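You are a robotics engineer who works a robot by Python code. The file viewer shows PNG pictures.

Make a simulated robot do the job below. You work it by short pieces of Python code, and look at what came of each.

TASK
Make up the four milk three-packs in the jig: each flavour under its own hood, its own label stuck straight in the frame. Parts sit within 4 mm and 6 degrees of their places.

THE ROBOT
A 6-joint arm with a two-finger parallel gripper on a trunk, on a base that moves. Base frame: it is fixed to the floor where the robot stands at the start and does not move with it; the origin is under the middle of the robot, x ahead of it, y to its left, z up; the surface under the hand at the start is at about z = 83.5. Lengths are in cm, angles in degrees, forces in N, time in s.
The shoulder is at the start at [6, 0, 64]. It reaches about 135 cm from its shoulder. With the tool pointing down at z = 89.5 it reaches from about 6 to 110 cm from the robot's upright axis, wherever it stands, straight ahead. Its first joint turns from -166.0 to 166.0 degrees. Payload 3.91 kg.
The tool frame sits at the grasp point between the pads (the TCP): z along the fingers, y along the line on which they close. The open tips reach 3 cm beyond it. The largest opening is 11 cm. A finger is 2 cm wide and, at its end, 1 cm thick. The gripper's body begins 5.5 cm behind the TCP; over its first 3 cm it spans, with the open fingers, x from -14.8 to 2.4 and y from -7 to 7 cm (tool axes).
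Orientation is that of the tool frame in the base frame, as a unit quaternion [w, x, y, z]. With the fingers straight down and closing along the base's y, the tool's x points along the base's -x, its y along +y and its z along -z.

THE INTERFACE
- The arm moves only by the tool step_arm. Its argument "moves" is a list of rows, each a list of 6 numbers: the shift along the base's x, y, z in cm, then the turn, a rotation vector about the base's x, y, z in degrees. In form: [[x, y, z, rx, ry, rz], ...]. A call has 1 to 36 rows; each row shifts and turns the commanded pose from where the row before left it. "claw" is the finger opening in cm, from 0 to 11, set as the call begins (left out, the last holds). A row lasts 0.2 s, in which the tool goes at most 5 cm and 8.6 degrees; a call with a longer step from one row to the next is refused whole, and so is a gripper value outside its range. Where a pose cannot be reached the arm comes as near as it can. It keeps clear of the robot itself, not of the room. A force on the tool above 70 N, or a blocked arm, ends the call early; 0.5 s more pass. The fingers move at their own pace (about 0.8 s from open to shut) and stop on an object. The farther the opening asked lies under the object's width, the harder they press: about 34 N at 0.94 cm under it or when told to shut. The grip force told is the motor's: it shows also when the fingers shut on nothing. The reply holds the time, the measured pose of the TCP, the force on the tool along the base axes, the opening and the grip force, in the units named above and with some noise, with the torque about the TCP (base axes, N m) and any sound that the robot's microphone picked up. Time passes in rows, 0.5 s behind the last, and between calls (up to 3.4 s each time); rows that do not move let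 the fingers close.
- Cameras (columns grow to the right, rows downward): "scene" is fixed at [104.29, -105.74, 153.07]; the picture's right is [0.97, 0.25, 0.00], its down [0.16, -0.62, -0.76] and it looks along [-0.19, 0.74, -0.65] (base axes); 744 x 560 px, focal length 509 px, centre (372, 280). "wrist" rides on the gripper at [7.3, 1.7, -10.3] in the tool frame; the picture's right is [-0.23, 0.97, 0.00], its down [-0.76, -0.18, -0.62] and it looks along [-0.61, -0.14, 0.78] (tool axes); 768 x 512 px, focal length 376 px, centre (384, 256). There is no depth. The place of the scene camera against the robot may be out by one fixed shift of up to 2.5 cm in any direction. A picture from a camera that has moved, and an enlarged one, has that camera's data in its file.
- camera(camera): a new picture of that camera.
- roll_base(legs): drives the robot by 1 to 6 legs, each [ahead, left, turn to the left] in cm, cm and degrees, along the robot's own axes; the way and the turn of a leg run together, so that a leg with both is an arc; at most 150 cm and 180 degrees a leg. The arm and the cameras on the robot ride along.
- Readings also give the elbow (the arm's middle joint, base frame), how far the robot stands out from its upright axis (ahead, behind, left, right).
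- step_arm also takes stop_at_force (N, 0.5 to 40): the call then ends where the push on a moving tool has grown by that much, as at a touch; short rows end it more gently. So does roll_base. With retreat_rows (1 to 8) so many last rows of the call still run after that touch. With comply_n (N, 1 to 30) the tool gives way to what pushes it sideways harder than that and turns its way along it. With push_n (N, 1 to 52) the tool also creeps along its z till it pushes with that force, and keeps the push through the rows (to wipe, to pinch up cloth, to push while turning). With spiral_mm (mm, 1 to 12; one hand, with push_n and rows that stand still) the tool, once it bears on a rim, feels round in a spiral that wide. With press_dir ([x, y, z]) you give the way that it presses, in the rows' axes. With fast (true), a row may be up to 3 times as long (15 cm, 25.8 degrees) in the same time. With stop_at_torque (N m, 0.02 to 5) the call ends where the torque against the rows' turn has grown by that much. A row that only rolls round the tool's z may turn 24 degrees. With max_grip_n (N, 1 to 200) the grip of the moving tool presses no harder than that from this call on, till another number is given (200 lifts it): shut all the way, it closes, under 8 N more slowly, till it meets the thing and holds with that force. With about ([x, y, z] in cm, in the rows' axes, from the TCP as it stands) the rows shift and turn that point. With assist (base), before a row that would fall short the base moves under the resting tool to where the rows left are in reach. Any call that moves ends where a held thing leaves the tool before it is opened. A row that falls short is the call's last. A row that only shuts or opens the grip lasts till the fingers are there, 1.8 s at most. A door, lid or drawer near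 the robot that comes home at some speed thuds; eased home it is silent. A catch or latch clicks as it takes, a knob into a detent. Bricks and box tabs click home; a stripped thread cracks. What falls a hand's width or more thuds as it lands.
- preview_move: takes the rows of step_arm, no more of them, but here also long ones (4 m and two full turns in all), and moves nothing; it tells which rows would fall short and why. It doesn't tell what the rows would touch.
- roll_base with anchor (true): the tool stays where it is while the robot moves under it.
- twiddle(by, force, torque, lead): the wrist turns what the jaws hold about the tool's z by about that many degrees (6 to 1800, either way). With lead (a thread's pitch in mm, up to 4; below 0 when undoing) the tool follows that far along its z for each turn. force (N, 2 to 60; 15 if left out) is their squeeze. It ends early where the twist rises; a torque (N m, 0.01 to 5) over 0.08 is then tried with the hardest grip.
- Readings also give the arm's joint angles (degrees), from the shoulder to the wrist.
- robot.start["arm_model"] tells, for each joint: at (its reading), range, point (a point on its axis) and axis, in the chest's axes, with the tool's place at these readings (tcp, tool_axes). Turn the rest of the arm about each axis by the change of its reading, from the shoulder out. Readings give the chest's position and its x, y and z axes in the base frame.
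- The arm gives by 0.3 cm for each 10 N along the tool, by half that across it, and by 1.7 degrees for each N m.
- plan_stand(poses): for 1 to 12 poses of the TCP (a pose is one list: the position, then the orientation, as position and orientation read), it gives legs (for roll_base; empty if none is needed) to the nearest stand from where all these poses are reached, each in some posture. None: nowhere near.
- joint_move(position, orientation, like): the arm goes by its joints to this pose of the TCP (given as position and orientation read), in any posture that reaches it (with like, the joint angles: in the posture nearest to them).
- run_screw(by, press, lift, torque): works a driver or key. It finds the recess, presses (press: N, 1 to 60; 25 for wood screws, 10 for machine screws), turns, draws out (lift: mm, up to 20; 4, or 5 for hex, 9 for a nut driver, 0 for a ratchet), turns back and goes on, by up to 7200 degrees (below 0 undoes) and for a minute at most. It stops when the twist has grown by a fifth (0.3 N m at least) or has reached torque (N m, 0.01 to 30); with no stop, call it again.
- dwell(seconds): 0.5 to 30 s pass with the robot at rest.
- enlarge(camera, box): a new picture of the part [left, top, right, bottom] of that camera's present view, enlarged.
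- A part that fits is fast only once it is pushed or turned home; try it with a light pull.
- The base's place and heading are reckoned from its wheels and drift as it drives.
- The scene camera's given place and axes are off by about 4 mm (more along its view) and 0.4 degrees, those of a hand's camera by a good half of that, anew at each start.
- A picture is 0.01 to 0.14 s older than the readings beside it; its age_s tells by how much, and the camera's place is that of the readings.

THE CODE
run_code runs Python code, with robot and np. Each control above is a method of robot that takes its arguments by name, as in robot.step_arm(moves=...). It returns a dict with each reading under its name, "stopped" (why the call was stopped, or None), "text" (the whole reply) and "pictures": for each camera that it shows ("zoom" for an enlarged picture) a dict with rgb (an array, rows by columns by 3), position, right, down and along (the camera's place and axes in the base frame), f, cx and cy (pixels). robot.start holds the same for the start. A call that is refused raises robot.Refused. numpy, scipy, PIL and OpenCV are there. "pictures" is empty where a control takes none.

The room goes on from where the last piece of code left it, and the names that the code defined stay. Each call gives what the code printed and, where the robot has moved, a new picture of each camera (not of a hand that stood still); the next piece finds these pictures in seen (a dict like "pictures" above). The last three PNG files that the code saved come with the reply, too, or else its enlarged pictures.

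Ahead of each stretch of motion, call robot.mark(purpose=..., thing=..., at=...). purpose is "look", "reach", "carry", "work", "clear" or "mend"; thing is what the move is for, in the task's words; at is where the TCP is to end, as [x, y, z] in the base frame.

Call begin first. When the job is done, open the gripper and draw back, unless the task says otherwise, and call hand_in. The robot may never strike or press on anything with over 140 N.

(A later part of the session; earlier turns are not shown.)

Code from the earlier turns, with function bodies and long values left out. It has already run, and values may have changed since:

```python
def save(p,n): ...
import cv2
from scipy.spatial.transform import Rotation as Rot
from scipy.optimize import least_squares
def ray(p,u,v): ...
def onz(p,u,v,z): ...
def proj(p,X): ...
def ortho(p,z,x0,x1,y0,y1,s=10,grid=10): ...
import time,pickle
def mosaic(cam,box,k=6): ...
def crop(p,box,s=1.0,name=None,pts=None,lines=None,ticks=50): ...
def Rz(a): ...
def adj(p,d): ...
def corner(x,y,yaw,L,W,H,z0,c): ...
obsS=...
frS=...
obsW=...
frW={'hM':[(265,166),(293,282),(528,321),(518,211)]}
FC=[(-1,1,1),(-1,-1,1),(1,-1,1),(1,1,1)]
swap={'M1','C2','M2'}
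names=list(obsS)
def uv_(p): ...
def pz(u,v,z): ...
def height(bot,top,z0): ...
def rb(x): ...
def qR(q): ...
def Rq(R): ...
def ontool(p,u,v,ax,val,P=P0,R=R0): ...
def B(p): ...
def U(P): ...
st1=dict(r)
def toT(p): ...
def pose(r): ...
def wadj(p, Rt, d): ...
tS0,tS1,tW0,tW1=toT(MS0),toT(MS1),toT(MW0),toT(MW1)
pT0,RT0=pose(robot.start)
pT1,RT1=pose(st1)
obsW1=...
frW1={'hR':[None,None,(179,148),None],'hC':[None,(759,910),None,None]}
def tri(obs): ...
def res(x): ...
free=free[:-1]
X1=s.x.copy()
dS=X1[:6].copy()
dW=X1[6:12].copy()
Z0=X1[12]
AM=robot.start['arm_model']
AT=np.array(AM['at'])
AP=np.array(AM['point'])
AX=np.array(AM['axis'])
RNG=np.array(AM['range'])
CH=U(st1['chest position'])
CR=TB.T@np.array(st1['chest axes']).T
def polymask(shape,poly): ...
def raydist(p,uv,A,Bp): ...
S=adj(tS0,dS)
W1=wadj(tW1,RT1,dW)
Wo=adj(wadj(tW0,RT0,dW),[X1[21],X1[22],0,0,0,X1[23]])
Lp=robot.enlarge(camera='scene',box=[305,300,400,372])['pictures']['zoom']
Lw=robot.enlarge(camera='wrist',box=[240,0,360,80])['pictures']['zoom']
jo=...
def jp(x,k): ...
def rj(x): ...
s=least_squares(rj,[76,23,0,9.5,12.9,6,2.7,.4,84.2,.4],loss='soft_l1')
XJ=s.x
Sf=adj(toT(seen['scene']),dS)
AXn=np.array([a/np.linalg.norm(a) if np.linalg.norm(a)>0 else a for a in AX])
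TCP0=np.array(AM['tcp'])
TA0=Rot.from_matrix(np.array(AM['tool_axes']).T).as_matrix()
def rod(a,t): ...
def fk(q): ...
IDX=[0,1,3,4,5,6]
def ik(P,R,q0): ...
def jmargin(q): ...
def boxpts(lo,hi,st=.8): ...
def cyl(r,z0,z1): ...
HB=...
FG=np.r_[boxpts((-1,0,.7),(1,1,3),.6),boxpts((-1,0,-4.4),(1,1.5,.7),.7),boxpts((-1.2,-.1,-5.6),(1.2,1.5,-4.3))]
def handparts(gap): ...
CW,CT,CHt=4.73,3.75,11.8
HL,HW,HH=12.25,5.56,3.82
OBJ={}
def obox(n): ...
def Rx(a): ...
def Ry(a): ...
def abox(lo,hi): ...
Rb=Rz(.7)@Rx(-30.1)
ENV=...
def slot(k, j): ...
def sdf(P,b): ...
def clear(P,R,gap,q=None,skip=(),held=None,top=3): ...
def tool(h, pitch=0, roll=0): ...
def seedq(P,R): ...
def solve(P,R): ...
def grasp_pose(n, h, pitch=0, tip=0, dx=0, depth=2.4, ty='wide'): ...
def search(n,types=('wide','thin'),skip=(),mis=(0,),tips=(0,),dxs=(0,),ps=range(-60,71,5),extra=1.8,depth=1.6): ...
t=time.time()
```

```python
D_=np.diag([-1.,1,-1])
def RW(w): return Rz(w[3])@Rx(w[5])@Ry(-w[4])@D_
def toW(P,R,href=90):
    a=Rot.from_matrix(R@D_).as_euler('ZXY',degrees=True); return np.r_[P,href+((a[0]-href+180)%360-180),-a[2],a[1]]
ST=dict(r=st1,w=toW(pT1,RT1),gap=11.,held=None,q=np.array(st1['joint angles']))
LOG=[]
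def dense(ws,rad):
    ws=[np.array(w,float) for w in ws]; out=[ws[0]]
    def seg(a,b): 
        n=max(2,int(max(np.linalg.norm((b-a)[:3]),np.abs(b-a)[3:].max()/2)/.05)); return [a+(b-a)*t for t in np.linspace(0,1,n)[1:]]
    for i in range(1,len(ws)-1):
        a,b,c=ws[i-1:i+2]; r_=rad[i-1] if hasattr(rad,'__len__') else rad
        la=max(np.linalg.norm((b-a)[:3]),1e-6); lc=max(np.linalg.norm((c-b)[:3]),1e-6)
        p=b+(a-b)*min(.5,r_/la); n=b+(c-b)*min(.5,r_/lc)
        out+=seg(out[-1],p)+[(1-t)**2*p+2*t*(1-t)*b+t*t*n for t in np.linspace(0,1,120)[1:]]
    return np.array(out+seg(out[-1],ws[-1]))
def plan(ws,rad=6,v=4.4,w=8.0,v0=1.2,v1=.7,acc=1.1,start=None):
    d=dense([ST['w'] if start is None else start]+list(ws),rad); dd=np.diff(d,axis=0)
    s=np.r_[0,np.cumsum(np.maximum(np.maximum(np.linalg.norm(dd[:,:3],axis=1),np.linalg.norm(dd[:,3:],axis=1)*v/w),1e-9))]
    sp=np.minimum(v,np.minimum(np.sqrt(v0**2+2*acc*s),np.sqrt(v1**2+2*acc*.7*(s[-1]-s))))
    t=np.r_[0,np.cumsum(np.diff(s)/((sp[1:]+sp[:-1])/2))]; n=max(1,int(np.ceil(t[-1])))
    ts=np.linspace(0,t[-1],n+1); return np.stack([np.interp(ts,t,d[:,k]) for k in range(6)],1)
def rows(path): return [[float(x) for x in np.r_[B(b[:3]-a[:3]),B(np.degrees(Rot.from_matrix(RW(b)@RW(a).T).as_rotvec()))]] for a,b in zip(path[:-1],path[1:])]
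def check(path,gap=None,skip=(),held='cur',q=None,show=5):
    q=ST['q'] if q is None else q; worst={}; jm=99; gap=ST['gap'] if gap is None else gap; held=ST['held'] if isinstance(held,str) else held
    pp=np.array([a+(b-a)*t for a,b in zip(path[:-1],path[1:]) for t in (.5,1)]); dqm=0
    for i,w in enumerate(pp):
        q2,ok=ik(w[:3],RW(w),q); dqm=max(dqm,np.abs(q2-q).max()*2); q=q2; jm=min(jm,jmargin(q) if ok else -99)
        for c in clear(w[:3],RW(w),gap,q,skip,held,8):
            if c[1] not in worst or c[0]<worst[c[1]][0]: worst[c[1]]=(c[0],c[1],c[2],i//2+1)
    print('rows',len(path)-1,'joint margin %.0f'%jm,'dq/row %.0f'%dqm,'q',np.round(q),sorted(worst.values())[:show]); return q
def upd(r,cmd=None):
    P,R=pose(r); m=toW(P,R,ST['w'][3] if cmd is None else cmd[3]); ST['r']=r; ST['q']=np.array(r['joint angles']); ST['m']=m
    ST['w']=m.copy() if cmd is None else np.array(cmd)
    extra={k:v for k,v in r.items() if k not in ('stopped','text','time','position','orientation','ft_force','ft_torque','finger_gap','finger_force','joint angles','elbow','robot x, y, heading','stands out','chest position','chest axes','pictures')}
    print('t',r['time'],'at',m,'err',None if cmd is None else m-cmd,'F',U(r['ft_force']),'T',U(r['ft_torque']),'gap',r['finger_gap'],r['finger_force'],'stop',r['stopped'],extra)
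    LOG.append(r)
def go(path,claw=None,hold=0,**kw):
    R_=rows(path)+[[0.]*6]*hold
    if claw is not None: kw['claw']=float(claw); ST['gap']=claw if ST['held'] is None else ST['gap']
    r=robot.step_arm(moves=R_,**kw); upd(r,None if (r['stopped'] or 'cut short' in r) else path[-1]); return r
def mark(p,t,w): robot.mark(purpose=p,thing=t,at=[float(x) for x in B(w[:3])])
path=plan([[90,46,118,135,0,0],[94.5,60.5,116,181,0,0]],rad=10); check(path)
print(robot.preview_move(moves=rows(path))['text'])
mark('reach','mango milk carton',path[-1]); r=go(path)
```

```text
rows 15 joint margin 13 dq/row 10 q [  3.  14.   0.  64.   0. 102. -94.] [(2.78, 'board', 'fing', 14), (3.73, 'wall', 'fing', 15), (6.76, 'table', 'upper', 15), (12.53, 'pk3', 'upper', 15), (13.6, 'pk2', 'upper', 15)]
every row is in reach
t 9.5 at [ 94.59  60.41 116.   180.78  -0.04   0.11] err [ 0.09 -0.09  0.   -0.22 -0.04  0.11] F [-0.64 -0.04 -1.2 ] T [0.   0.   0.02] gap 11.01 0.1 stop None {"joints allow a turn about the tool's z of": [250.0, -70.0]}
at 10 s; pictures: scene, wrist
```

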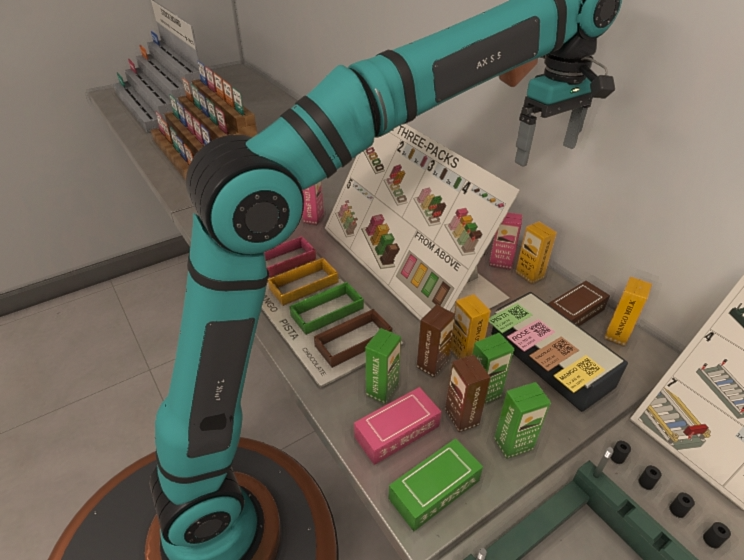

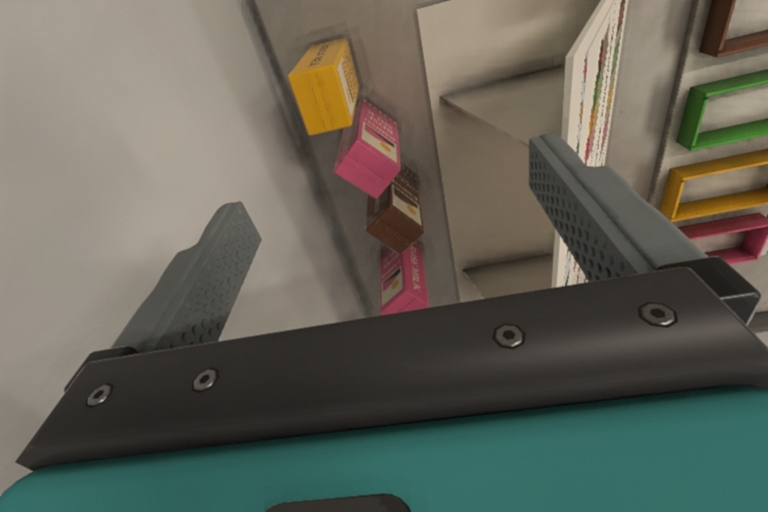

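```python
def wzoom(box):
    z=robot.enlarge(camera='wrist',box=box)['pictures']['zoom']; z=toT(z); z['Rt']=pose(ST['r'])[1]; return z
def szoom(box): return toT(robot.enlarge(camera='scene',box=box)['pictures']['zoom'])
def wmos(box,k=3):
    z=toT(mosaic('wrist',box,k)); z['Rt']=pose(ST['r'])[1]; return z
def WC(z,d=None): return wadj(z,z['Rt'],dW if d is None else d)
def SC(z,d=None): return adj(z,dS if d is None else d)
tW2=wmos([240,0,480,330],4); tW2b=wmos([560,0,768,290],4); st2=ST['r']
crop(tW2,[0,0,960,1320],1,'a.png'); crop(tW2b,[0,0,832,1160],1,'b.png')
tS2=szoom([490,20,650,175]); crop(tS2,[0,0,744,560],1.6,'c.png');
```

```text
at 10 s; pictures: a.png, b.png, c.png
```

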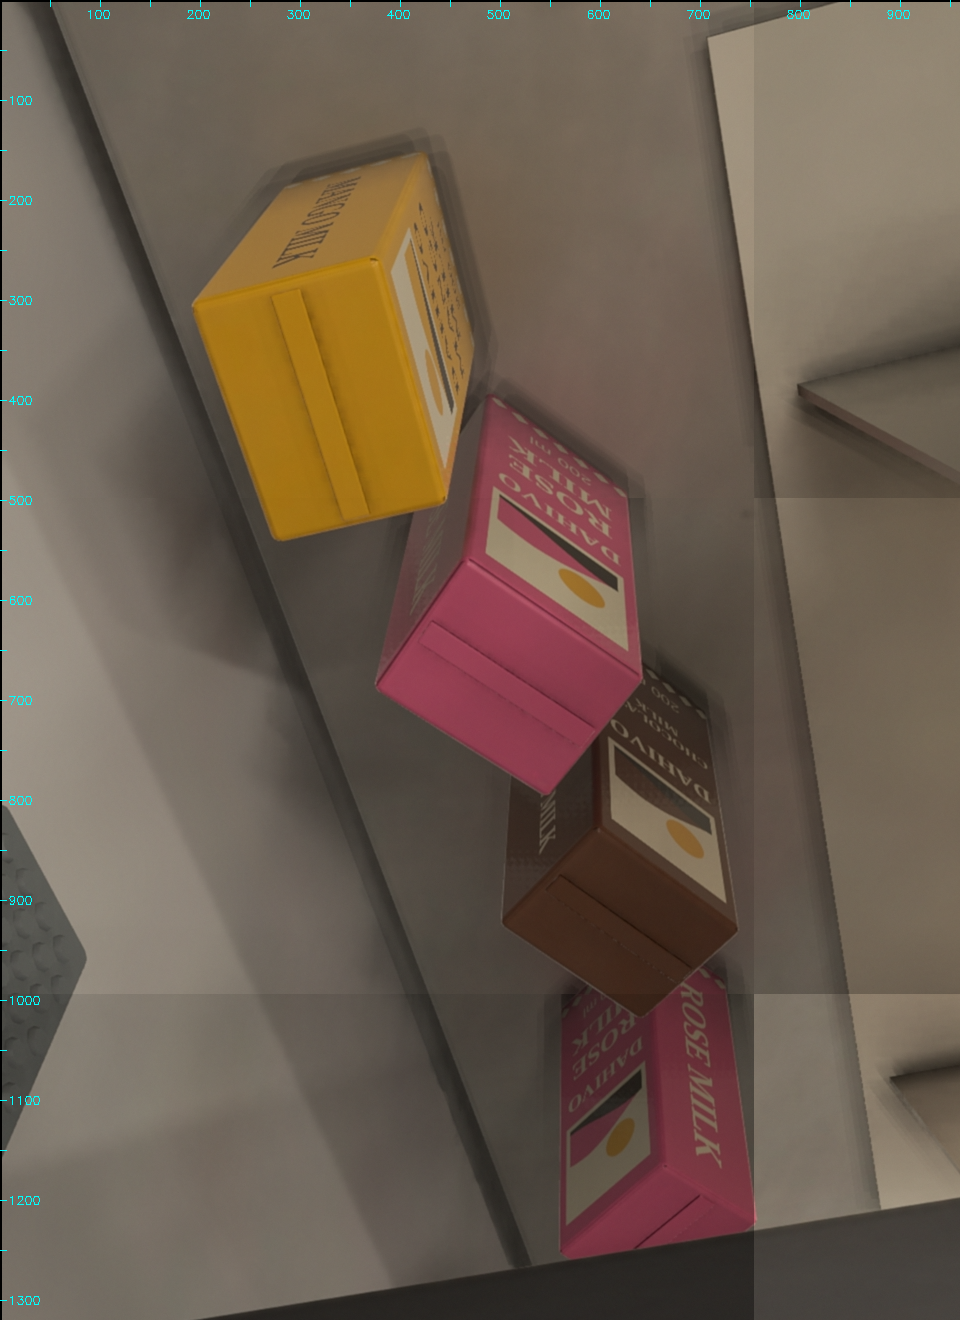

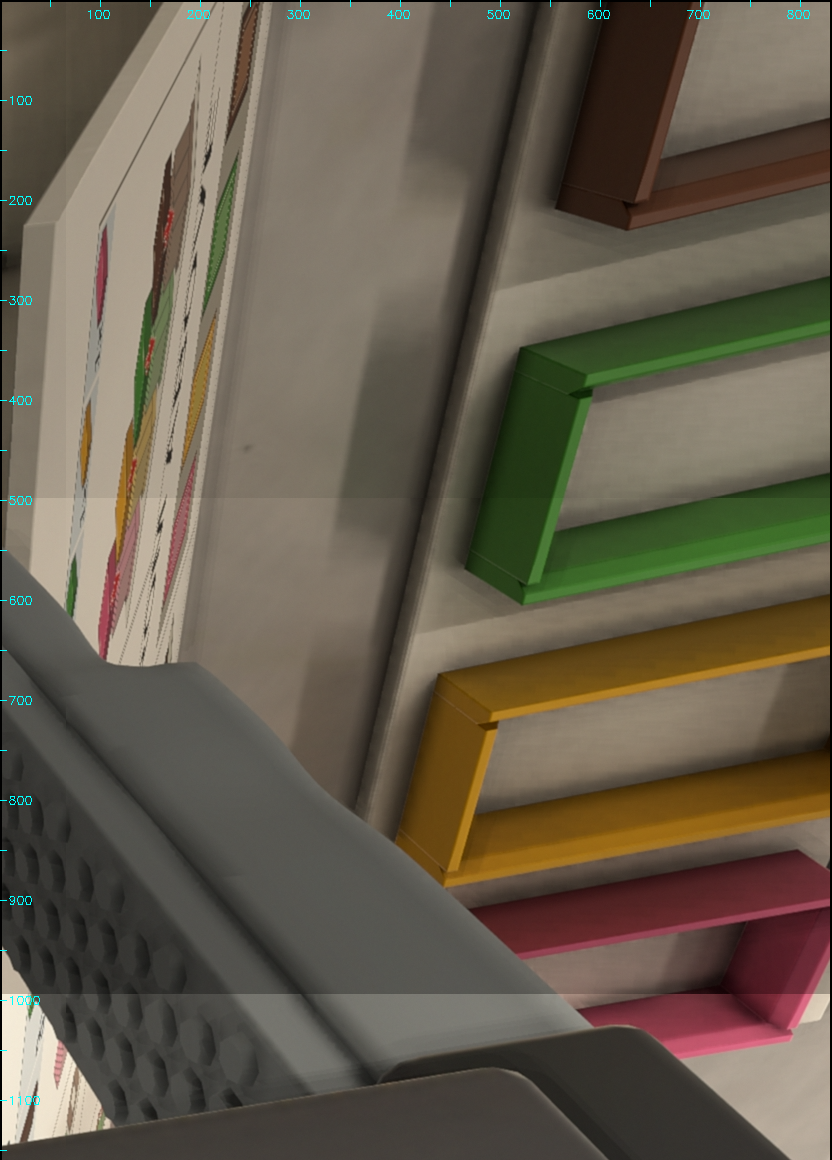

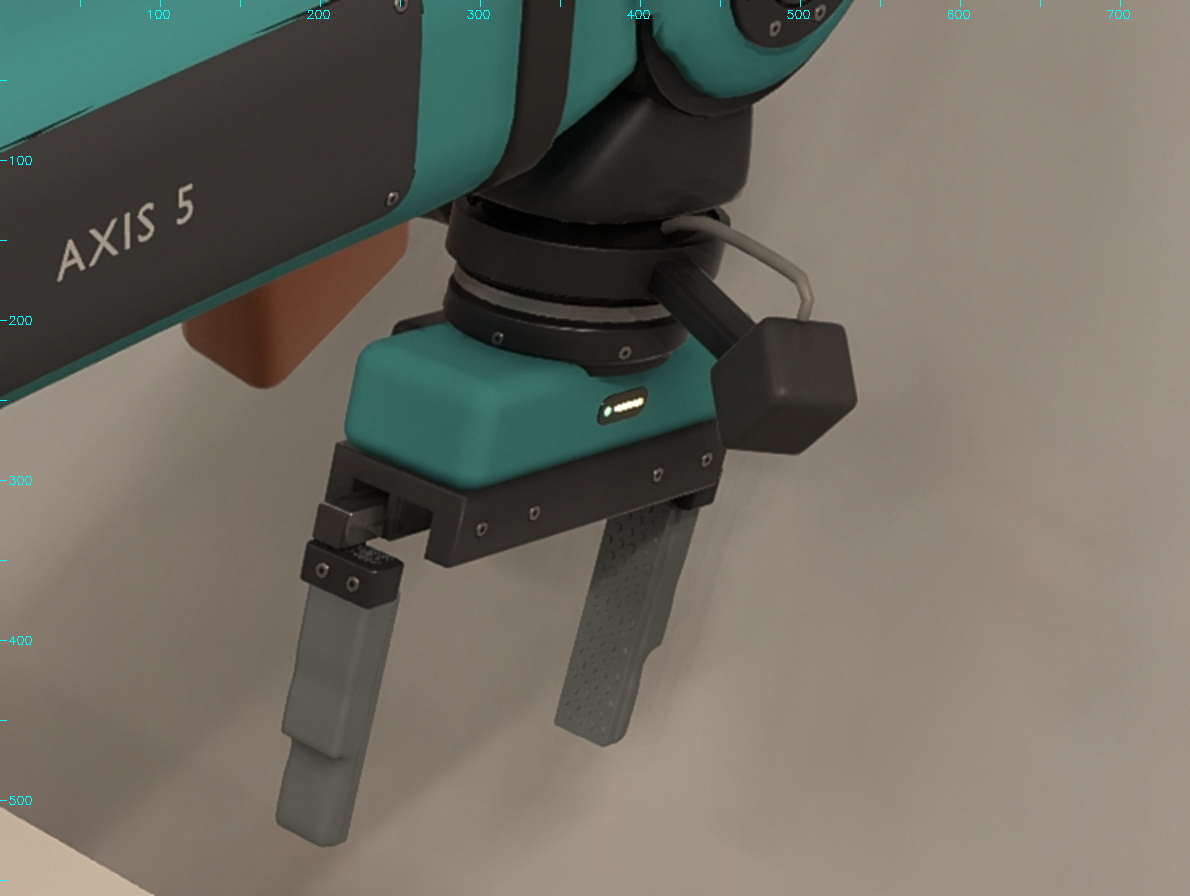

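```python
# screws of the rail in the wrist picture
def blob(z):
    im=np.asarray(z['rgb']).astype(float).sum(2); h,w=im.shape
    sm=cv2.GaussianBlur(im,(0,0),2); ring=sm>np.percentile(sm,50)+.35*(sm.max()-np.percentile(sm,50))
    n,l,stt,c=cv2.connectedComponentsWithStats(ring.astype('uint8')); pts=np.argwhere(l==1+np.argmax(stt[1:,4]))[:,::-1]
    hull=cv2.convexHull(np.argwhere(ring)[:,::-1].astype('int32')); M=cv2.moments(hull); return M['m10']/M['m00']+.5,M['m01']/M['m00']+.5
tW2c=wmos([70,290,690,420],3); crop(tW2c,[0,0,1860,390],.8,'a.png')
scr=[]
for u,v in ((98,395),(204,380),(509,336),(657,314)):
    a,b,hw=(u-70)*3,(v-290)*3,(45 if u<300 else 54)
    c=blob({'rgb':tW2c['rgb'][b-hw+8:b+hw-8,a-hw:a+hw]}); scr.append((c[0]+a-hw,c[1]+b-hw+8))
print(scr)
crop(tW2c,[0,0,1860,390],.8,'a.png',pts=scr)
tW0['Rt']=RT0; tW1['Rt']=RT1
VIEW={'S0':('s',tS0,None),'S1':('s',tS1,None),'S2':('s',tS2,None),'W0':('w0',tW0,0),'W1':('w',tW1,1),'W2':('w',tW2,2),'W2b':('w',tW2b,2),'W2c':('w',tW2c,2)}
POSES={0:(pT0,RT0),1:(pT1,RT1),2:pose(st2)}
OB=[]  # view, kind, name, local, uv, sigma
def cv_(n,c): return (-c[1],c[0],c[2]) if n in swap else c     # to wide-axis corners
for vw,ob,fr in (('S0',obsS,frS),('W0',obsW,frW),('W1',obsW1,frW1)):
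    for n in ob:
        for c,uv in ob[n]: OB.append((vw,'box',n,cv_(n,c),uv,1.5))
    for n in fr:
        for c,uv in zip(FC,fr[n]):
            if uv: OB.append((vw,'frame',n,c,uv,1.0))
for i,(a,b) in enumerate(free): OB+=[('S0','free',i,None,a,1.),('W1','free',i,None,b,1.)]
for k in range(4):
    for i,uv in enumerate(jo[k]):
        if uv: OB.append(('S0','jig',k,i,uv,1.2))
for k,i,uv in ((3,2,(807,197)),(3,1,(983,145)),(2,2,(1084,115)),(2,1,(1273,58))): OB.append(('W1','jig',k,i,uv,1.5))
for k,i,uv in ((0,0,(211,417)),(0,6,(248,387)),(1,0,(197,580)),(1,6,(227,545)),(2,0,(185,707))): OB.append(('W0','jig',k,i,uv,2))
for k,i,uv in ((3,1,(628,230)),(2,5,(520,347)),(2,2,(586,374)),(2,1,(524,605)),(1,5,(440,673)),(1,2,(491,712)),(1,1,(445,887)),(0,4,(798,849)),(0,0,(792,1040))): OB.append(('W2b','jig',k,i,uv,1.5))
for n,l in {'M2':[((1,1,1),(190,302)),((1,-1,1),(378,256)),((-1,-1,1),(449,503)),((-1,1,1),(274,543)),((1,-1,0),(427,151)),((1,1,0),(279,187))],
            'R2':[((1,-1,1),(470,558)),((-1,-1,1),(645,677)),((-1,1,1),(547,799)),((1,1,1),(373,686)),((1,-1,0),(491,392)),((-1,-1,0),(628,490))],
            'C3':[((1,-1,1),(599,826)),((-1,-1,1),(740,929)),((-1,1,1),(644,1020)),((1,1,1),(500,922)),((-1,-1,0),(709,712))],
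            'R3':[((-1,-1,1),(665,1164)),((1,-1,1),(558,1253)),((-1,1,1),(759,1221))]}.items():
    for c,uv in l: OB.append(('W2','box',n,c,uv,2))
OB+=[('S0','free','foot',None,(1858,1788),1.),('W2','free','foot',None,(708,38),1.5),('S0','free','btop',None,(1917,1139),1.5),('W2b','free','btop',None,(55,222),1.5)]
for i,uv in enumerate(scr): OB.append(('W2c','screw',2,(1,i),uv,3))
for i,uv in zip((3,2,1,0),((746,397),(774,413),(845,458),(876,478))): OB.append(('S1','screw',1,(1,i),uv,.8))
for i,uv in zip((3,2,1,0),((482,528),(534,513),(658,474),(707,460))): OB.append(('S2','screw',2,(1,i),(uv[0]/1.6,uv[1]/1.6),.6))
for X,uv in (((1,5.5,3),(771,606)),((-1,5.5,3),(812,598))): OB.append(('S1','hand',1,X,uv,2))
for X,uv in (((-1,-5.5,3),(553/1.6,724/1.6)),((1,-5.5,3),(606/1.6,748/1.6))): OB.append(('S2','hand',2,X,uv,1.5))
PAR={'dS':dS.copy(),'dW':dW.copy(),'old':X1[21:24].copy(),'z0':np.array([Z0]),'cd':X1[13:16].copy(),'hd':X1[16:21].copy(),'jig':XJ.copy(),'screw':np.array([2.3,2.4,4.6,-6.5])}
for n in OBJ: PAR['o'+n]=np.array(OBJ[n][:3],float)
PAR['oR3']=np.array([70,64,130.])
for k in POSES: PAR['p%d'%k]=np.zeros(6)
def getcam(vw,P):
    ty,p,k=VIEW[vw]
    if ty=='s': return adj(p,P['dS'])
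    c=adj(wadj(p,p['Rt'],P['dW']),P['p%d'%k])
    return adj(c,[P['old'][0],P['old'][1],0,0,0,P['old'][2]]) if ty=='w0' else c
def point(kind,n,loc,P):
    if kind=='box': return corner(*P['o'+n],*(P['hd'][:3] if n[0]=='h' else P['cd']),P['z0'][0],loc)
    if kind=='frame': return corner(*P['o'+n],P['hd'][3],P['hd'][4],P['hd'][2],P['z0'][0],loc)
    if kind=='jig': return jp(P['jig'],n)[loc]
    if kind=='free': return P['f%s'%n]
    if kind=='screw': s_=P['screw']; loc=(loc[0]*s_[0],[-s_[2],-s_[1],s_[1],s_[2]][loc[1]],s_[3])
    return POSES[n][0]+P['p%d'%n][:3]+POSES[n][1]@np.array(loc)
ZPRI=[83.5,.3]; EXTRA=[]
def BA():
    for n in {o[2] for o in OB if o[1]=='free'}:
        if 'f%s'%n not in PAR: PAR['f%s'%n]=tri([(getcam(o[0],PAR),o[4]) for o in OB if o[1]=='free' and o[2]==n])
    ks=list(PAR); ix=np.cumsum([0]+[len(PAR[k]) for k in ks])
    un=lambda x:{k:x[ix[i]:ix[i+1]] for i,k in enumerate(ks)}
    def rs(x):
        P=un(x); cams={v:getcam(v,P) for v in VIEW}
        r=[(proj(cams[o[0]],point(o[1],o[2],o[3],P))[0]-o[4])/o[5] for o in OB]
        r+=[P['dS']/[3,3,3,.4,.4,1.5],P['dW']/[.2,.2,.2,.25,.25,.25],P['old']/2,(P['z0']-ZPRI[0])/ZPRI[1]]+[P['p%d'%k]/[.04,.04,.04,.08,.08,.08] for k in POSES]+[f(P) for f in EXTRA]
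        return np.concatenate(r)
    s=least_squares(rs,np.concatenate([PAR[k] for k in ks]),loss='soft_l1',max_nfev=25,x_scale='jac'); PAR.update({k:v.copy() for k,v in un(s.x).items()})
    sd=un(np.sqrt(np.abs(np.diag(np.linalg.pinv(s.jac.T@s.jac)))))
    for k in ('dS','dW','z0','cd','hd','jig','screw'): print(k,PAR[k],'sd',sd[k])
    e=np.linalg.norm(s.fun[:2*len(OB)].reshape(-1,2),axis=1); print('rms',np.sqrt(np.mean(e**2)/2),[(OB[i][:4],round(e[i],1)) for i in np.argsort(-e)[:6]])
t=time.time(); BA(); print(time.time()-t)
for n in ('M2','R2','C3','R3','M3','M1'): print(n,PAR['o'+n])
print(PAR['fbtop'],PAR['ffoot'],[onz(getcam('W2',PAR),*q,PAR['z0'][0]) for q in ((57,5),(42,5),(300,670),(284,675),(532,1262),(512,1265),(797,385),(890,1077))])
```

```text
[(86.81451548049859, 316.8257740249296), (404.6707687004481, 270.331713202344), (1320.182340647858, 154.10650843409462), (1790.7260869565218, 96.99217391304347)]
dS [-1.82  0.05 -0.09  0.17  0.13  0.48] sd [0.21 0.19 0.14 0.04 0.04 0.12]
dW [-0.24  0.18  0.1   0.07 -0.2   0.04] sd [0.06 0.03 0.06 0.07 0.08 0.12]
z0 [83.5] sd [0.11]
cd [ 4.71  3.72 11.79] sd [0.02 0.02 0.04]
hd [12.26  5.57  3.84  8.57  4.34] sd [0.04 0.03 0.02 0.03 0.02]
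jig [76.43 23.04  1.23  9.53 12.88  6.1   2.64  0.54 84.26  0.53] sd [0.08 0.09 0.12 0.03 0.04 0.03 0.03 0.04 0.11 0.03]
screw [ 2.29  2.52  4.62 -6.44] sd [0.05 0.02 0.03 0.05]
rms 0.9372562861396491 [(('W2c', 'screw', 2, (1, 3)), np.float64(7.9)), (('W1', 'box', 'P2', (-1, 1, 1)), np.float64(6.8)), (('W2c', 'screw', 2, (1, 2)), np.float64(5.4)), (('S0', 'jig', 3, 3), np.float64(3.3)), (('S0', 'jig', 2, 3), np.float64(2.9)), (('S0', 'jig', 1, 6), np.float64(2.8))]
44.42691683769226
M2 [93.82 65.63  0.56]
R2 [87.28 63.46 41.39]
C3 [80.27 62.32 37.44]
R3 [ 69.01  63.47 128.1 ]
M3 [115.3   66.46 114.3 ]
M1 [103.34  39.19  -5.95]
[ 97.11  52.34 110.03] [96.98 56.57 83.65] [array([100.91,  71.43,  83.5 ]), array([100.99,  71.77,  83.5 ]), array([83.6 , 71.37, 83.5 ]), array([83.55, 71.9 , 83.5 ]), array([56.19, 70.64, 83.5 ]), array([56.19, 71.5 , 83.5 ]), array([88.63, 55.48, 83.5 ]), array([63.18, 55.18, 83.5 ])]
at 10 s; pictures: a.png
```

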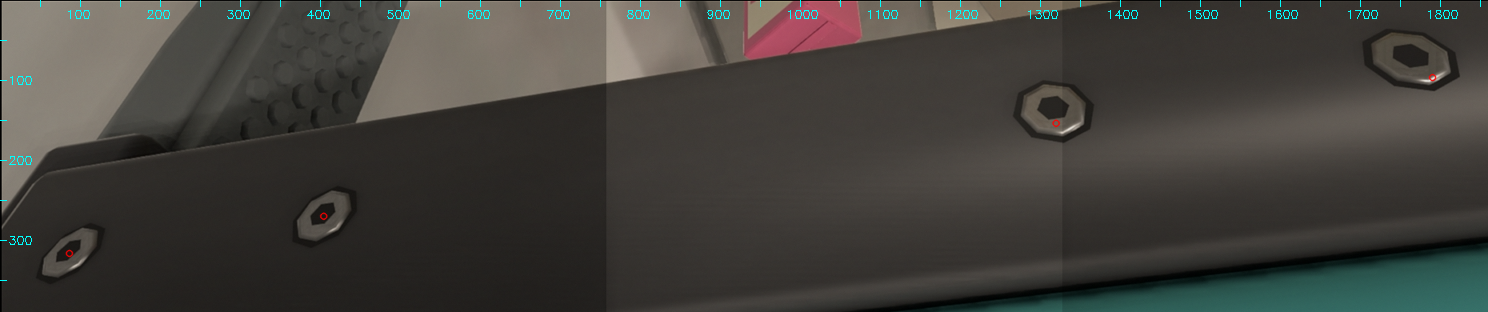

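```python
OB=[o for o in OB if not(o[0]=='W2c') and o[:4]!=('W1','box','P2',(-1,1,1))]
for i,uv in enumerate(((68,251),(322,214),(1053,108),(1411,56))): OB.append(('W2c','screw',2,(1,i),(uv[0]/.8,uv[1]/.8),3))
for X,uv in (((1,5.5,3),(1587,412)),((-1,5.5,3),(1587,560)),((1,-5.5,3),(723,601)),((-1,-5.5,3),(787,719))): OB.append(('W1','hand',1,X,uv,4))
BA()
def sync(ns=()):
    global dS,dW,Z0,XJ
    dS=PAR['dS'].copy(); dW=PAR['dW'].copy(); Z0=float(PAR['z0'][0]); XJ=PAR['jig'].copy()
    for n in ns: OBJ[n]=[*PAR['o'+n],Z0]
    for k in range(4): ENV['pk%d'%k]=(slot(k,0)+[0,0,1.33],Rz(XJ[2]),np.array([3.05,6.43,1.33]))
sync([k[1:] for k in PAR if k[0]=='o' and k!='old'])
for n in ('M2','R2','C3','R3','M3','M1'): print(n,PAR['o'+n])
ENV['board']=(np.array([76.1,37.0,84.1])+Rb@[0,.25,15.05],Rb,np.array([21.2,.35,15.1]))
del ENV['strut']
Rs=Rz(.7)@Rx(8)
ENV['strutR']=(np.array([88.6,50,93]),Rs,np.array([.3,4.2,10])); ENV['strutL']=(np.array([63.3,49.7,93]),Rs,np.array([.3,4.2,10]))
ENV['wall']=(np.array([100,81.4,120.]),Rz(.7),np.array([200,10,100.]))
search('R2',skip=('M2',),mis=(-12,-6,0,6,12),dxs=(-.6,0,.6),ps=range(-30,41,10),extra=1.4)
search('R3',skip=('M2','R2'),mis=(-8,0,8),dxs=(-.6,0,.6),ps=range(-30,41,10),extra=1.4)
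search('C3',skip=('M2','R2','R3'),mis=(-8,0,8),dxs=(-.6,0,.6),ps=range(-30,41,10),extra=1.4)
```

```text
dS [-2.12  0.15 -0.26  0.18  0.14  0.39] sd [0.16 0.15 0.12 0.04 0.04 0.1 ]
dW [-0.32  0.22  0.11  0.05 -0.15  0.14] sd [0.04 0.02 0.05 0.09 0.07 0.11]
z0 [83.63] sd [0.09]
cd [ 4.69  3.71 11.74] sd [0.02 0.01 0.03]
hd [12.21  5.55  3.83  8.54  4.32] sd [0.04 0.03 0.02 0.03 0.02]
jig [76.45 23.12  1.14  9.49 12.82  6.08  2.63  0.54 84.39  0.53] sd [0.08 0.06 0.11 0.02 0.03 0.03 0.03 0.04 0.09 0.03]
screw [ 2.24  2.51  4.57 -6.39] sd [0.03 0.01 0.02 0.05]
rms 0.7995982395622541 [(('W1', 'hand', 1, (1, 5.5, 3)), np.float64(3.6)), (('W1', 'hand', 1, (-1, 5.5, 3)), np.float64(3.4)), (('S0', 'jig', 3, 3), np.float64(3.2)), (('S0', 'jig', 2, 3), np.float64(2.9)), (('S0', 'jig', 1, 6), np.float64(2.9)), (('S0', 'jig', 0, 3), np.float64(2.5))]
M2 [93.84 65.52  0.44]
R2 [87.32 63.37 41.25]
C3 [80.34 62.25 37.39]
R3 [ 69.16  63.4  127.98]
M3 [115.24  66.29 114.2 ]
M1 [103.28  39.16  -6.04]
R2 wide 311 {'m': 12, 'tip': 0, 'dx': 0, 'p': -20} [(0.05, 'board', 'copper'), (1.08, 'C3', 'fing'), (1.51, 'wall', 'cam')] [  2.02  10.11   0.    91.88  17.77  67.36 119.25]
R2 wide 311 {'m': 12, 'tip': 0, 'dx': -0.6, 'p': -20} [(0.06, 'board', 'copper'), (0.49, 'C3', 'fing'), (1.14, 'wall', 'cam')] [  1.62  10.44   0.    91.46  17.69  67.32 119.69]
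R2 thin 41 {'m': -12, 'tip': 0, 'dx': -0.6, 'p': 20} [(0.37, 'wall', 'copper'), (1.05, 'board', 'fore'), (1.92, 'C3', 'fing')] [ -8.77  11.35   0.    90.29 -19.65  72.1   74.46]
R2 thin 41 {'m': -12, 'tip': 0, 'dx': 0, 'p': 20} [(0.08, 'wall', 'copper'), (1.12, 'board', 'fore'), (2.47, 'C3', 'fing')] [ -8.31  11.56   0.    90.02 -19.6   72.01  74.  ]
R2 thin 221 {'m': -12, 'tip': 0, 'dx': 0, 'p': -10} [(2.23, 'board', 'fore'), (2.33, 'wall', 'rail'), (2.86, 'R3', 'copper')] [  -5.54   12.85    0.     87.27   -9.41   76.   -111.86]
R2 thin 221 {'m': -12, 'tip': 0, 'dx': 0.6, 'p': -10} [(2.06, 'board', 'copper'), (2.34, 'C3', 'fing'), (2.62, 'wall', 'rail')] [  -5.98   12.62    0.     87.58   -9.44   75.99 -111.41]
R3 wide 218 {'m': -8, 'tip': 0, 'dx': 0, 'p': -10} [(2.1, 'wall', 'rail'), (2.19, 'board', 'fore'), (3.31, 'strutL', 'copper')] [-19.24  16.69   0.    82.05  -9.98  79.52 -99.19]
R3 wide 218 {'m': -8, 'tip': 0, 'dx': 0.6, 'p': -10} [(2.12, 'board', 'fore'), (2.4, 'wall', 'rail'), (3.38, 'strutL', 'copper')] [-19.68  16.58   0.    82.21  -9.99  79.55 -98.74]
R3 wide 38 {'m': -8, 'tip': 0, 'dx': -0.6, 'p': 20} [(0.01, 'wall', 'copper'), (1.04, 'board', 'fore'), (3.44, 'strutL', 'body')] [-22.48  16.08   0.    83.96 -20.27  77.98  86.3 ]
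R3 wide 38 {'m': -8, 'tip': 0, 'dx': 0, 'p': 20} [(-0.28, 'wall', 'copper'), (1.06, 'board', 'fore'), (3.98, 'strutL', 'body')] [-22.03  16.16   0.    83.85 -20.26  77.85  85.87]
R3 thin 308 {'m': 8, 'tip': 0, 'dx': 0, 'p': -20} [(-0.3, 'board', 'copper'), (1.04, 'wall', 'cam'), (2.69, 'C3', 'copper')] [-13.38  11.2    0.    90.48  12.12  61.85 143.09]
R3 thin 308 {'m': 8, 'tip': 0, 'dx': -0.6, 'p': -20} [(-0.28, 'board', 'copper'), (0.62, 'wall', 'cam'), (2.54, 'C3', 'copper')] [-13.64  11.69   0.    89.84  12.02  61.94 143.41]
C3 wide 127 {'m': 0, 'tip': 0, 'dx': -0.6, 'p': 40} [(-3.36, 'board', 'wrist'), (-0.3, 'strutR', 'flange'), (0.5, 'wall', 'copper')] [ -1.46   2.74   0.   104.87  33.45  43.37 -54.79]
C3 wide 127 {'m': 0, 'tip': 0, 'dx': 0, 'p': 40} [(-3.78, 'board', 'wrist'), (-0.29, 'strutR', 'cam'), (0.02, 'wall', 'copper')] [ -1.79   3.2    0.   104.34  33.23  43.26 -54.36]
C3 thin 37 {'m': -8, 'tip': 0, 'dx': 0, 'p': 20} [(0.91, 'board', 'fore'), (1.1, 'wall', 'copper'), (5.18, 'strutL', 'cam')] [-14.01  11.77   0.    89.75 -20.05  73.92  79.33]
C3 thin 37 {'m': -8, 'tip': 0, 'dx': -0.6, 'p': 20} [(0.88, 'board', 'fore'), (1.39, 'wall', 'copper'), (4.58, 'strutL', 'cam')] [-14.47  11.62   0.    89.95 -20.08  74.03  79.79]
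C3 thin 217 {'m': -8, 'tip': 0, 'dx': 0, 'p': 10} [(1.78, 'board', 'copper'), (1.84, 'wall', 'body'), (5.84, 'strutL', 'copper')] [  -5.54   15.49    0.     83.72    9.18   84.96 -115.11]
C3 thin 217 {'m': -8, 'tip': 0, 'dx': -0.6, 'p': -10} [(1.63, 'board', 'copper'), (3.09, 'wall', 'rail'), (3.23, 'strutL', 'copper')] [ -10.69   12.92    0.     87.18   -9.71   76.84 -106.86]
at 10 s; pictures: none, as the robot has not moved
```

```python
def gw(n,h,pitch=0,tip=0,dx=0,depth=1.8):
    P,R=grasp_pose(n,h,pitch,tip,dx,depth); return np.r_[P,h,pitch,tip]
def up(w,d): w=np.array(w,float); w[2]+=d; return w
def back(w,d): w=np.array(w,float); w[:3]-=RW(w)[:,2]*d; return w
G=gw('M2',180.5,0,-3); print(G, clear(G[:3],RW(G),6.4,solve(G[:3],RW(G))[0],skip=('M2',),top=4))
pre=back(G,5)
path=plan([back(G,9)+[0,-.8,0,0,0,0],pre],rad=4); check(path,gap=6.4)
mark('reach','mango milk carton',G); r=go(path,claw=6.4)
def boxlines(c,R,h):
    s_=np.array([(a,b,d) for a in(-1,1) for b in(-1,1) for d in(-1,1)]); V=c+(s_*h)@R.T
    return [V[[i,j]] for i in range(8) for j in range(i) if np.sum(s_[i]!=s_[j])==1]
def over(cam,ns,name,s=1.5,extra=(),box=None):
    L=[proj(cam,l) for n in ns for l in boxlines(*(obox(n) if isinstance(n,str) else n))]+[proj(cam,np.array(l)) for l in extra]
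    h,w=cam['rgb'].shape[:2]; crop(cam,box or [0,0,w,h],s,name,lines=L)
z=wzoom([150,0,640,330]); over(WC(z),['M2','R2','C3'],'a.png')
```

```text
[ 93.84  64.91  95.32 180.5    0.    -3.  ] [(1.0, 'wall', 'rail'), (2.58, 'board', 'fore'), (3.03, 'R2', 'fing'), (5.05, 'C3', 'copper')]
rows 7 joint margin 14 dq/row 5 q [  2.  14.   0.  80.   0.  83. -93.] [(1.27, 'wall', 'rail', 7), (2.14, 'M2', 'fing', 7), (3.62, 'R2', 'fing', 7), (4.16, 'board', 'fing', 1), (6.47, 'table', 'upper', 7)]
t 11.3 at [ 94.03  64.64 100.33 180.26   0.38  -2.92] err [ 0.19 -0.    0.02 -0.24  0.38  0.08] F [0.07 0.07 0.4 ] T [0.   0.01 0.01] gap 6.38 0.1 stop None {"joints allow a turn about the tool's z of": [260.0, -80.0]}
at 11 s; pictures: scene, wrist, a.png
```

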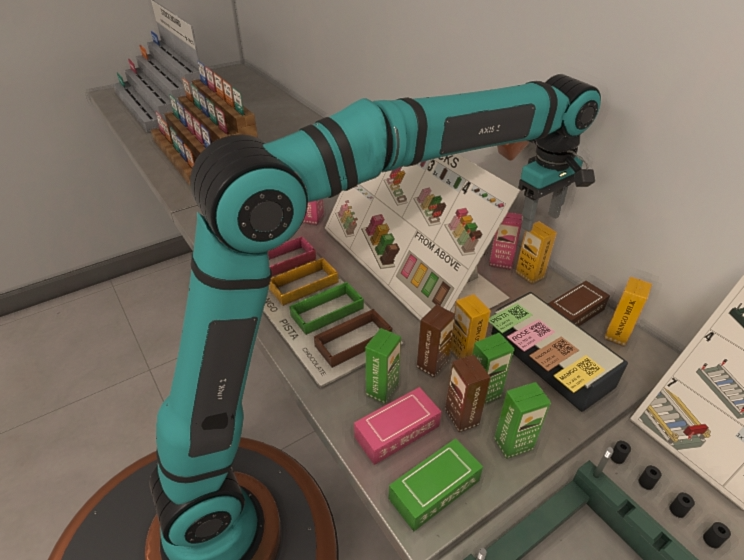

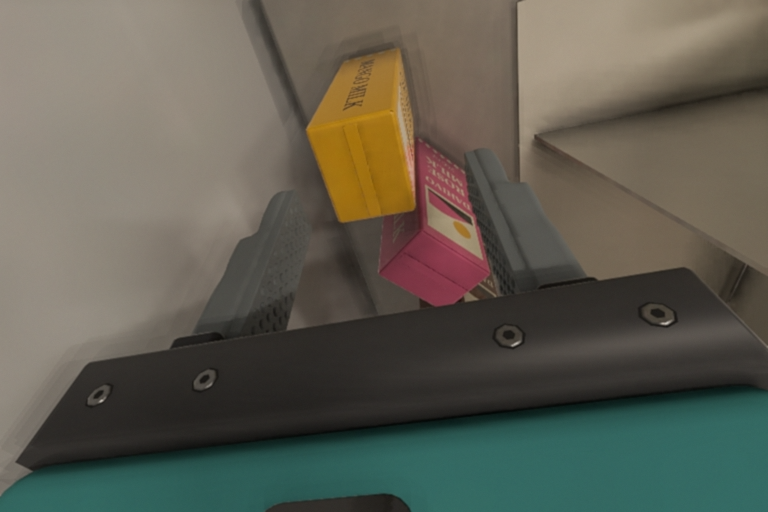

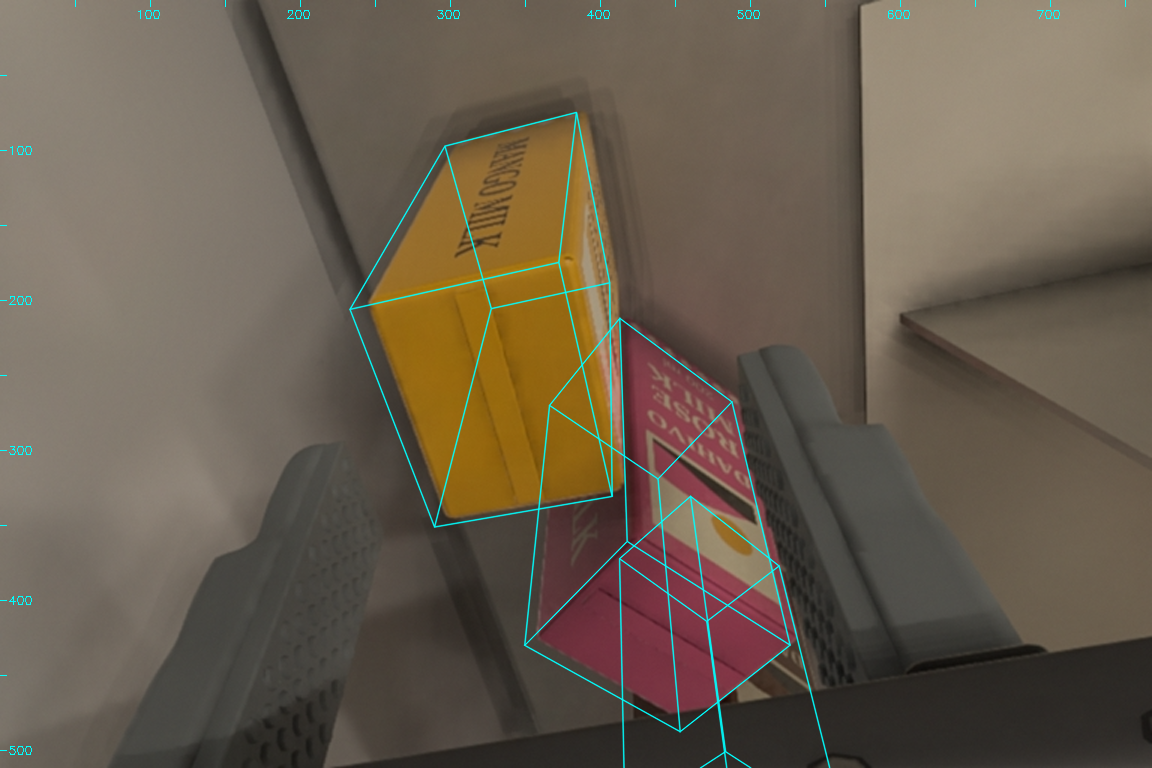

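```python
tW3=z; POSES[3]=pose(ST['r']); PAR['p3']=np.zeros(6); VIEW['W3']=('w',tW3,3)
for n,l in {'M2':[((1,1,1),(367,298)),((1,-1,1),(572,255)),((-1,-1,1),(624,491)),((-1,1,1),(446,519)),((1,-1,0),(591,108)),((1,1,0),(453,140))],'R2':[((1,1,1),(535,637)),((-1,-1,1),(796,630)),((1,-1,0),(627,315))]}.items():
    for c,uv in l: OB.append(('W3','box',n,c,(uv[0]/1.5,uv[1]/1.5),1))
OB.append(('W3','free','foot',None,(860/1.5,2),1))
for k,v in (('W1',tW1),('W2',tW2),('W3',tW3)):
    P,R=POSES[int(k[1])]; print(k,R.T@(v['position']-P),R.T@v['along'],R.T@v['right'],v['f'],v['cx'],v['cy'])
for k,nm in (('W2','b.png'),):
    over(getcam(k,PAR),['M2','R2','C3','R3'],nm,s=.8)
BA(); print([PAR['p%d'%k] for k in POSES]); print(PAR['oM2'])
z2=szoom([490,130,614,290]); over(SC(z2,PAR['dS']),['M2'],'a.png',extra=[(POSES[3][0]+POSES[3][1]@a,POSES[3][0]+POSES[3][1]@b) for y in(-3.19,3.19) for a,b in (((1,y,3),(-1,y,3)),((1,y,3),(1,y,-4)),((-1,y,3),(-1,y,-4)))])
```

```text
W1 [  7.41   1.63 -10.18] [-0.61 -0.14  0.78] [-0.23  0.97 -0.  ] 1126.8000000000002 1152.0 768.0
W2 [  7.29   1.49 -10.14] [-0.61 -0.14  0.78] [-0.23  0.97 -0.  ] 1502.4 576.0 1024.0
W3 [  7.2    1.97 -10.16] [-0.61 -0.14  0.78] [-0.23  0.97 -0.  ] 582.8 366.9 397.2
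dS [-2.2   0.11 -0.31  0.17  0.14  0.34] sd [0.17 0.15 0.12 0.04 0.04 0.1 ]
dW [-0.33  0.21  0.12  0.08 -0.14  0.19] sd [0.04 0.02 0.05 0.08 0.07 0.11]
z0 [83.65] sd [0.09]
cd [ 4.69  3.7  11.72] sd [0.02 0.01 0.03]
hd [12.2   5.54  3.82  8.53  4.32] sd [0.04 0.03 0.02 0.03 0.02]
jig [76.47 23.11  1.09  9.48 12.81  6.08  2.63  0.54 84.41  0.53] sd [0.08 0.07 0.11 0.02 0.03 0.03 0.03 0.04 0.09 0.03]
screw [ 2.24  2.51  4.57 -6.38] sd [0.03 0.01 0.02 0.04]
rms 0.8490496144349549 [(('W3', 'box', 'R2', (-1, -1, 1)), np.float64(5.2)), (('W3', 'box', 'M2', (1, -1, 0)), np.float64(4.0)), (('W1', 'hand', 1, (1, 5.5, 3)), np.float64(3.3)), (('S0', 'jig', 3, 3), np.float64(3.3)), (('W1', 'hand', 1, (-1, 5.5, 3)), np.float64(3.1)), (('S0', 'jig', 2, 3), np.float64(2.9))]
[array([-0.  , -0.  , -0.02,  0.01,  0.01,  0.  ]), array([ 0.01, -0.01, -0.06, -0.02, -0.09, -0.04]), array([ 0.  , -0.03,  0.02, -0.19, -0.01,  0.04]), array([-0.01,  0.13,  0.04,  0.04,  0.06, -0.01])]
[93.87 65.43  0.12]
at 11 s; pictures: b.png, a.png
```

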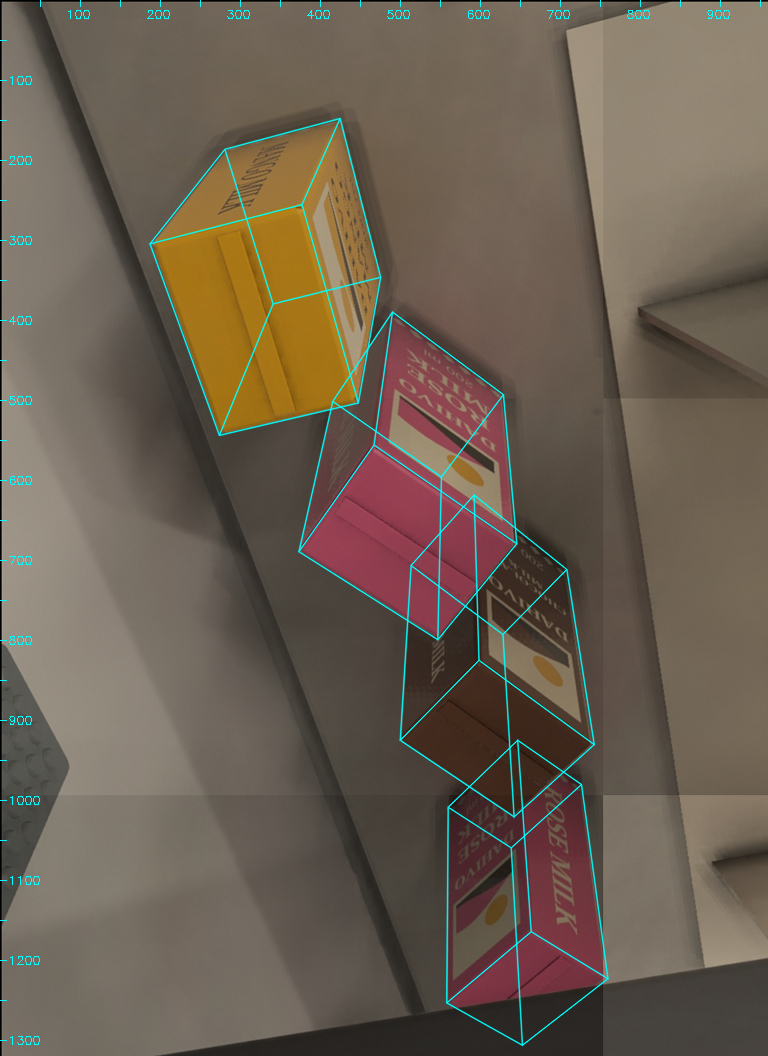

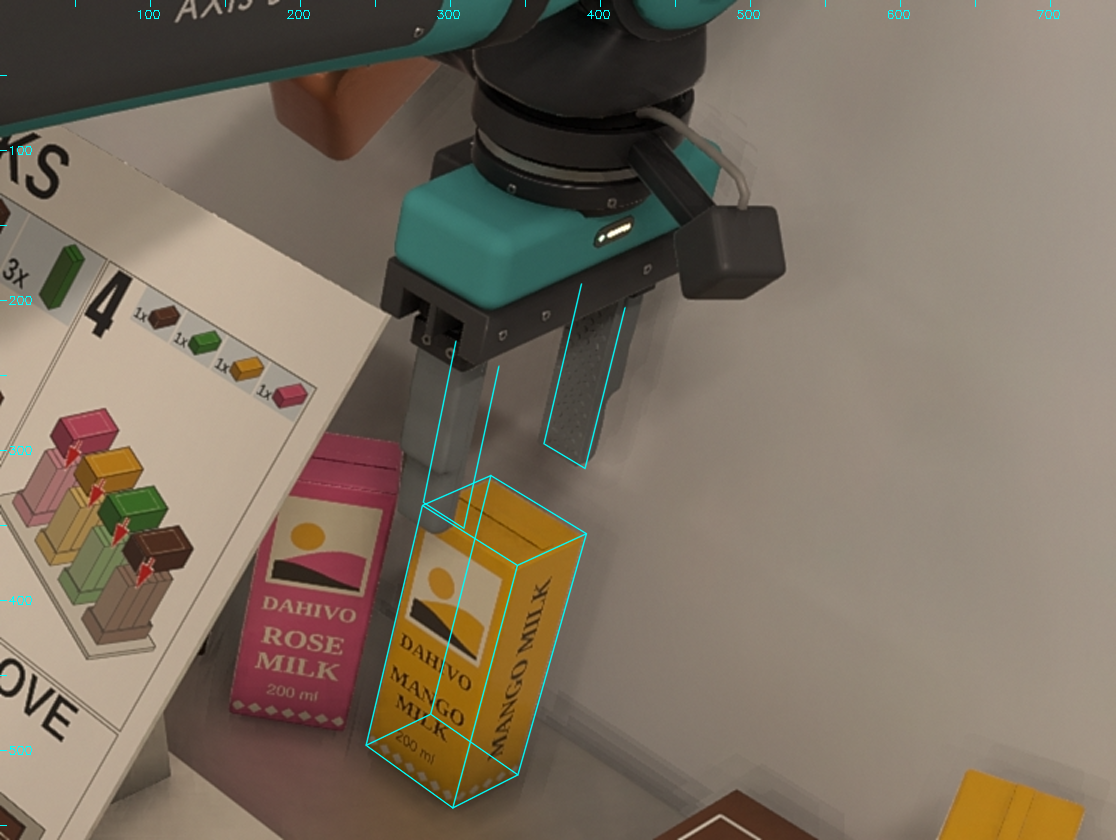

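```python
P,R=POSES[3]
for i in range(4):
    c=robot.camera(camera='wrist'); v=toT(c['pictures']['wrist']); print([k for k in c if k!='pictures'],R.T@(v['position']-P),np.round(R.T@v['along'],4).tolist())
for i in range(3):
    v=wzoom([150,0,640,330]); print(R.T@(v['position']-P),np.round(R.T@v['along'],4).tolist())
v=toT(ST['r']['pictures']['wrist']); print('step',R.T@(v['position']-P),np.round(R.T@v['along'],4).tolist())
for rr in (robot.start,st1,st2,ST['r']):
    p,r_=pose(rr); v=toT(rr['pictures']['wrist']) if 'wrist' in rr['pictures'] else None
    if v: print(r_.T@(v['position']-p),np.round(r_.T@v['along'],4).tolist(),np.round(r_.T@v['right'],4).tolist())
    if rr is not robot.start: f_=fk(np.array(rr['joint angles'])); print('  fk-read',f_[0]-p,np.degrees(Rot.from_matrix(f_[1]@r_.T).as_rotvec()),rr['chest position'],rr['chest axes'],rr['robot x, y, heading'])
```

```text
['stopped', 'text', 'taken'] [  7.2    1.97 -10.16] [-0.6059, -0.1404, 0.7831]
['stopped', 'text', 'taken'] [  7.2    1.97 -10.16] [-0.6059, -0.1404, 0.7831]
['stopped', 'text', 'taken'] [  7.2    1.97 -10.16] [-0.6059, -0.1404, 0.7831]
['stopped', 'text', 'taken'] [  7.2    1.97 -10.16] [-0.6059, -0.1404, 0.7831]
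[  7.2    1.97 -10.16] [-0.6059, -0.1404, 0.7831]
[  7.2    1.97 -10.16] [-0.6059, -0.1404, 0.7831]
[  7.2    1.97 -10.16] [-0.6059, -0.1404, 0.7831]
Traceback (most recent call last):
  File "code27", line 7, in <module>
    v=toT(ST['r']['pictures']['wrist']); print('step',R.T@(v['position']-P),np.round(R.T@v['along'],4).tolist())
          ~~~~~~~~~~~~~~~~~~~^^^^^^^^^
KeyError: 'wrist'
at 11 s; pictures: 106_zoom.png, 107_zoom.png, 108_zoom.png
```

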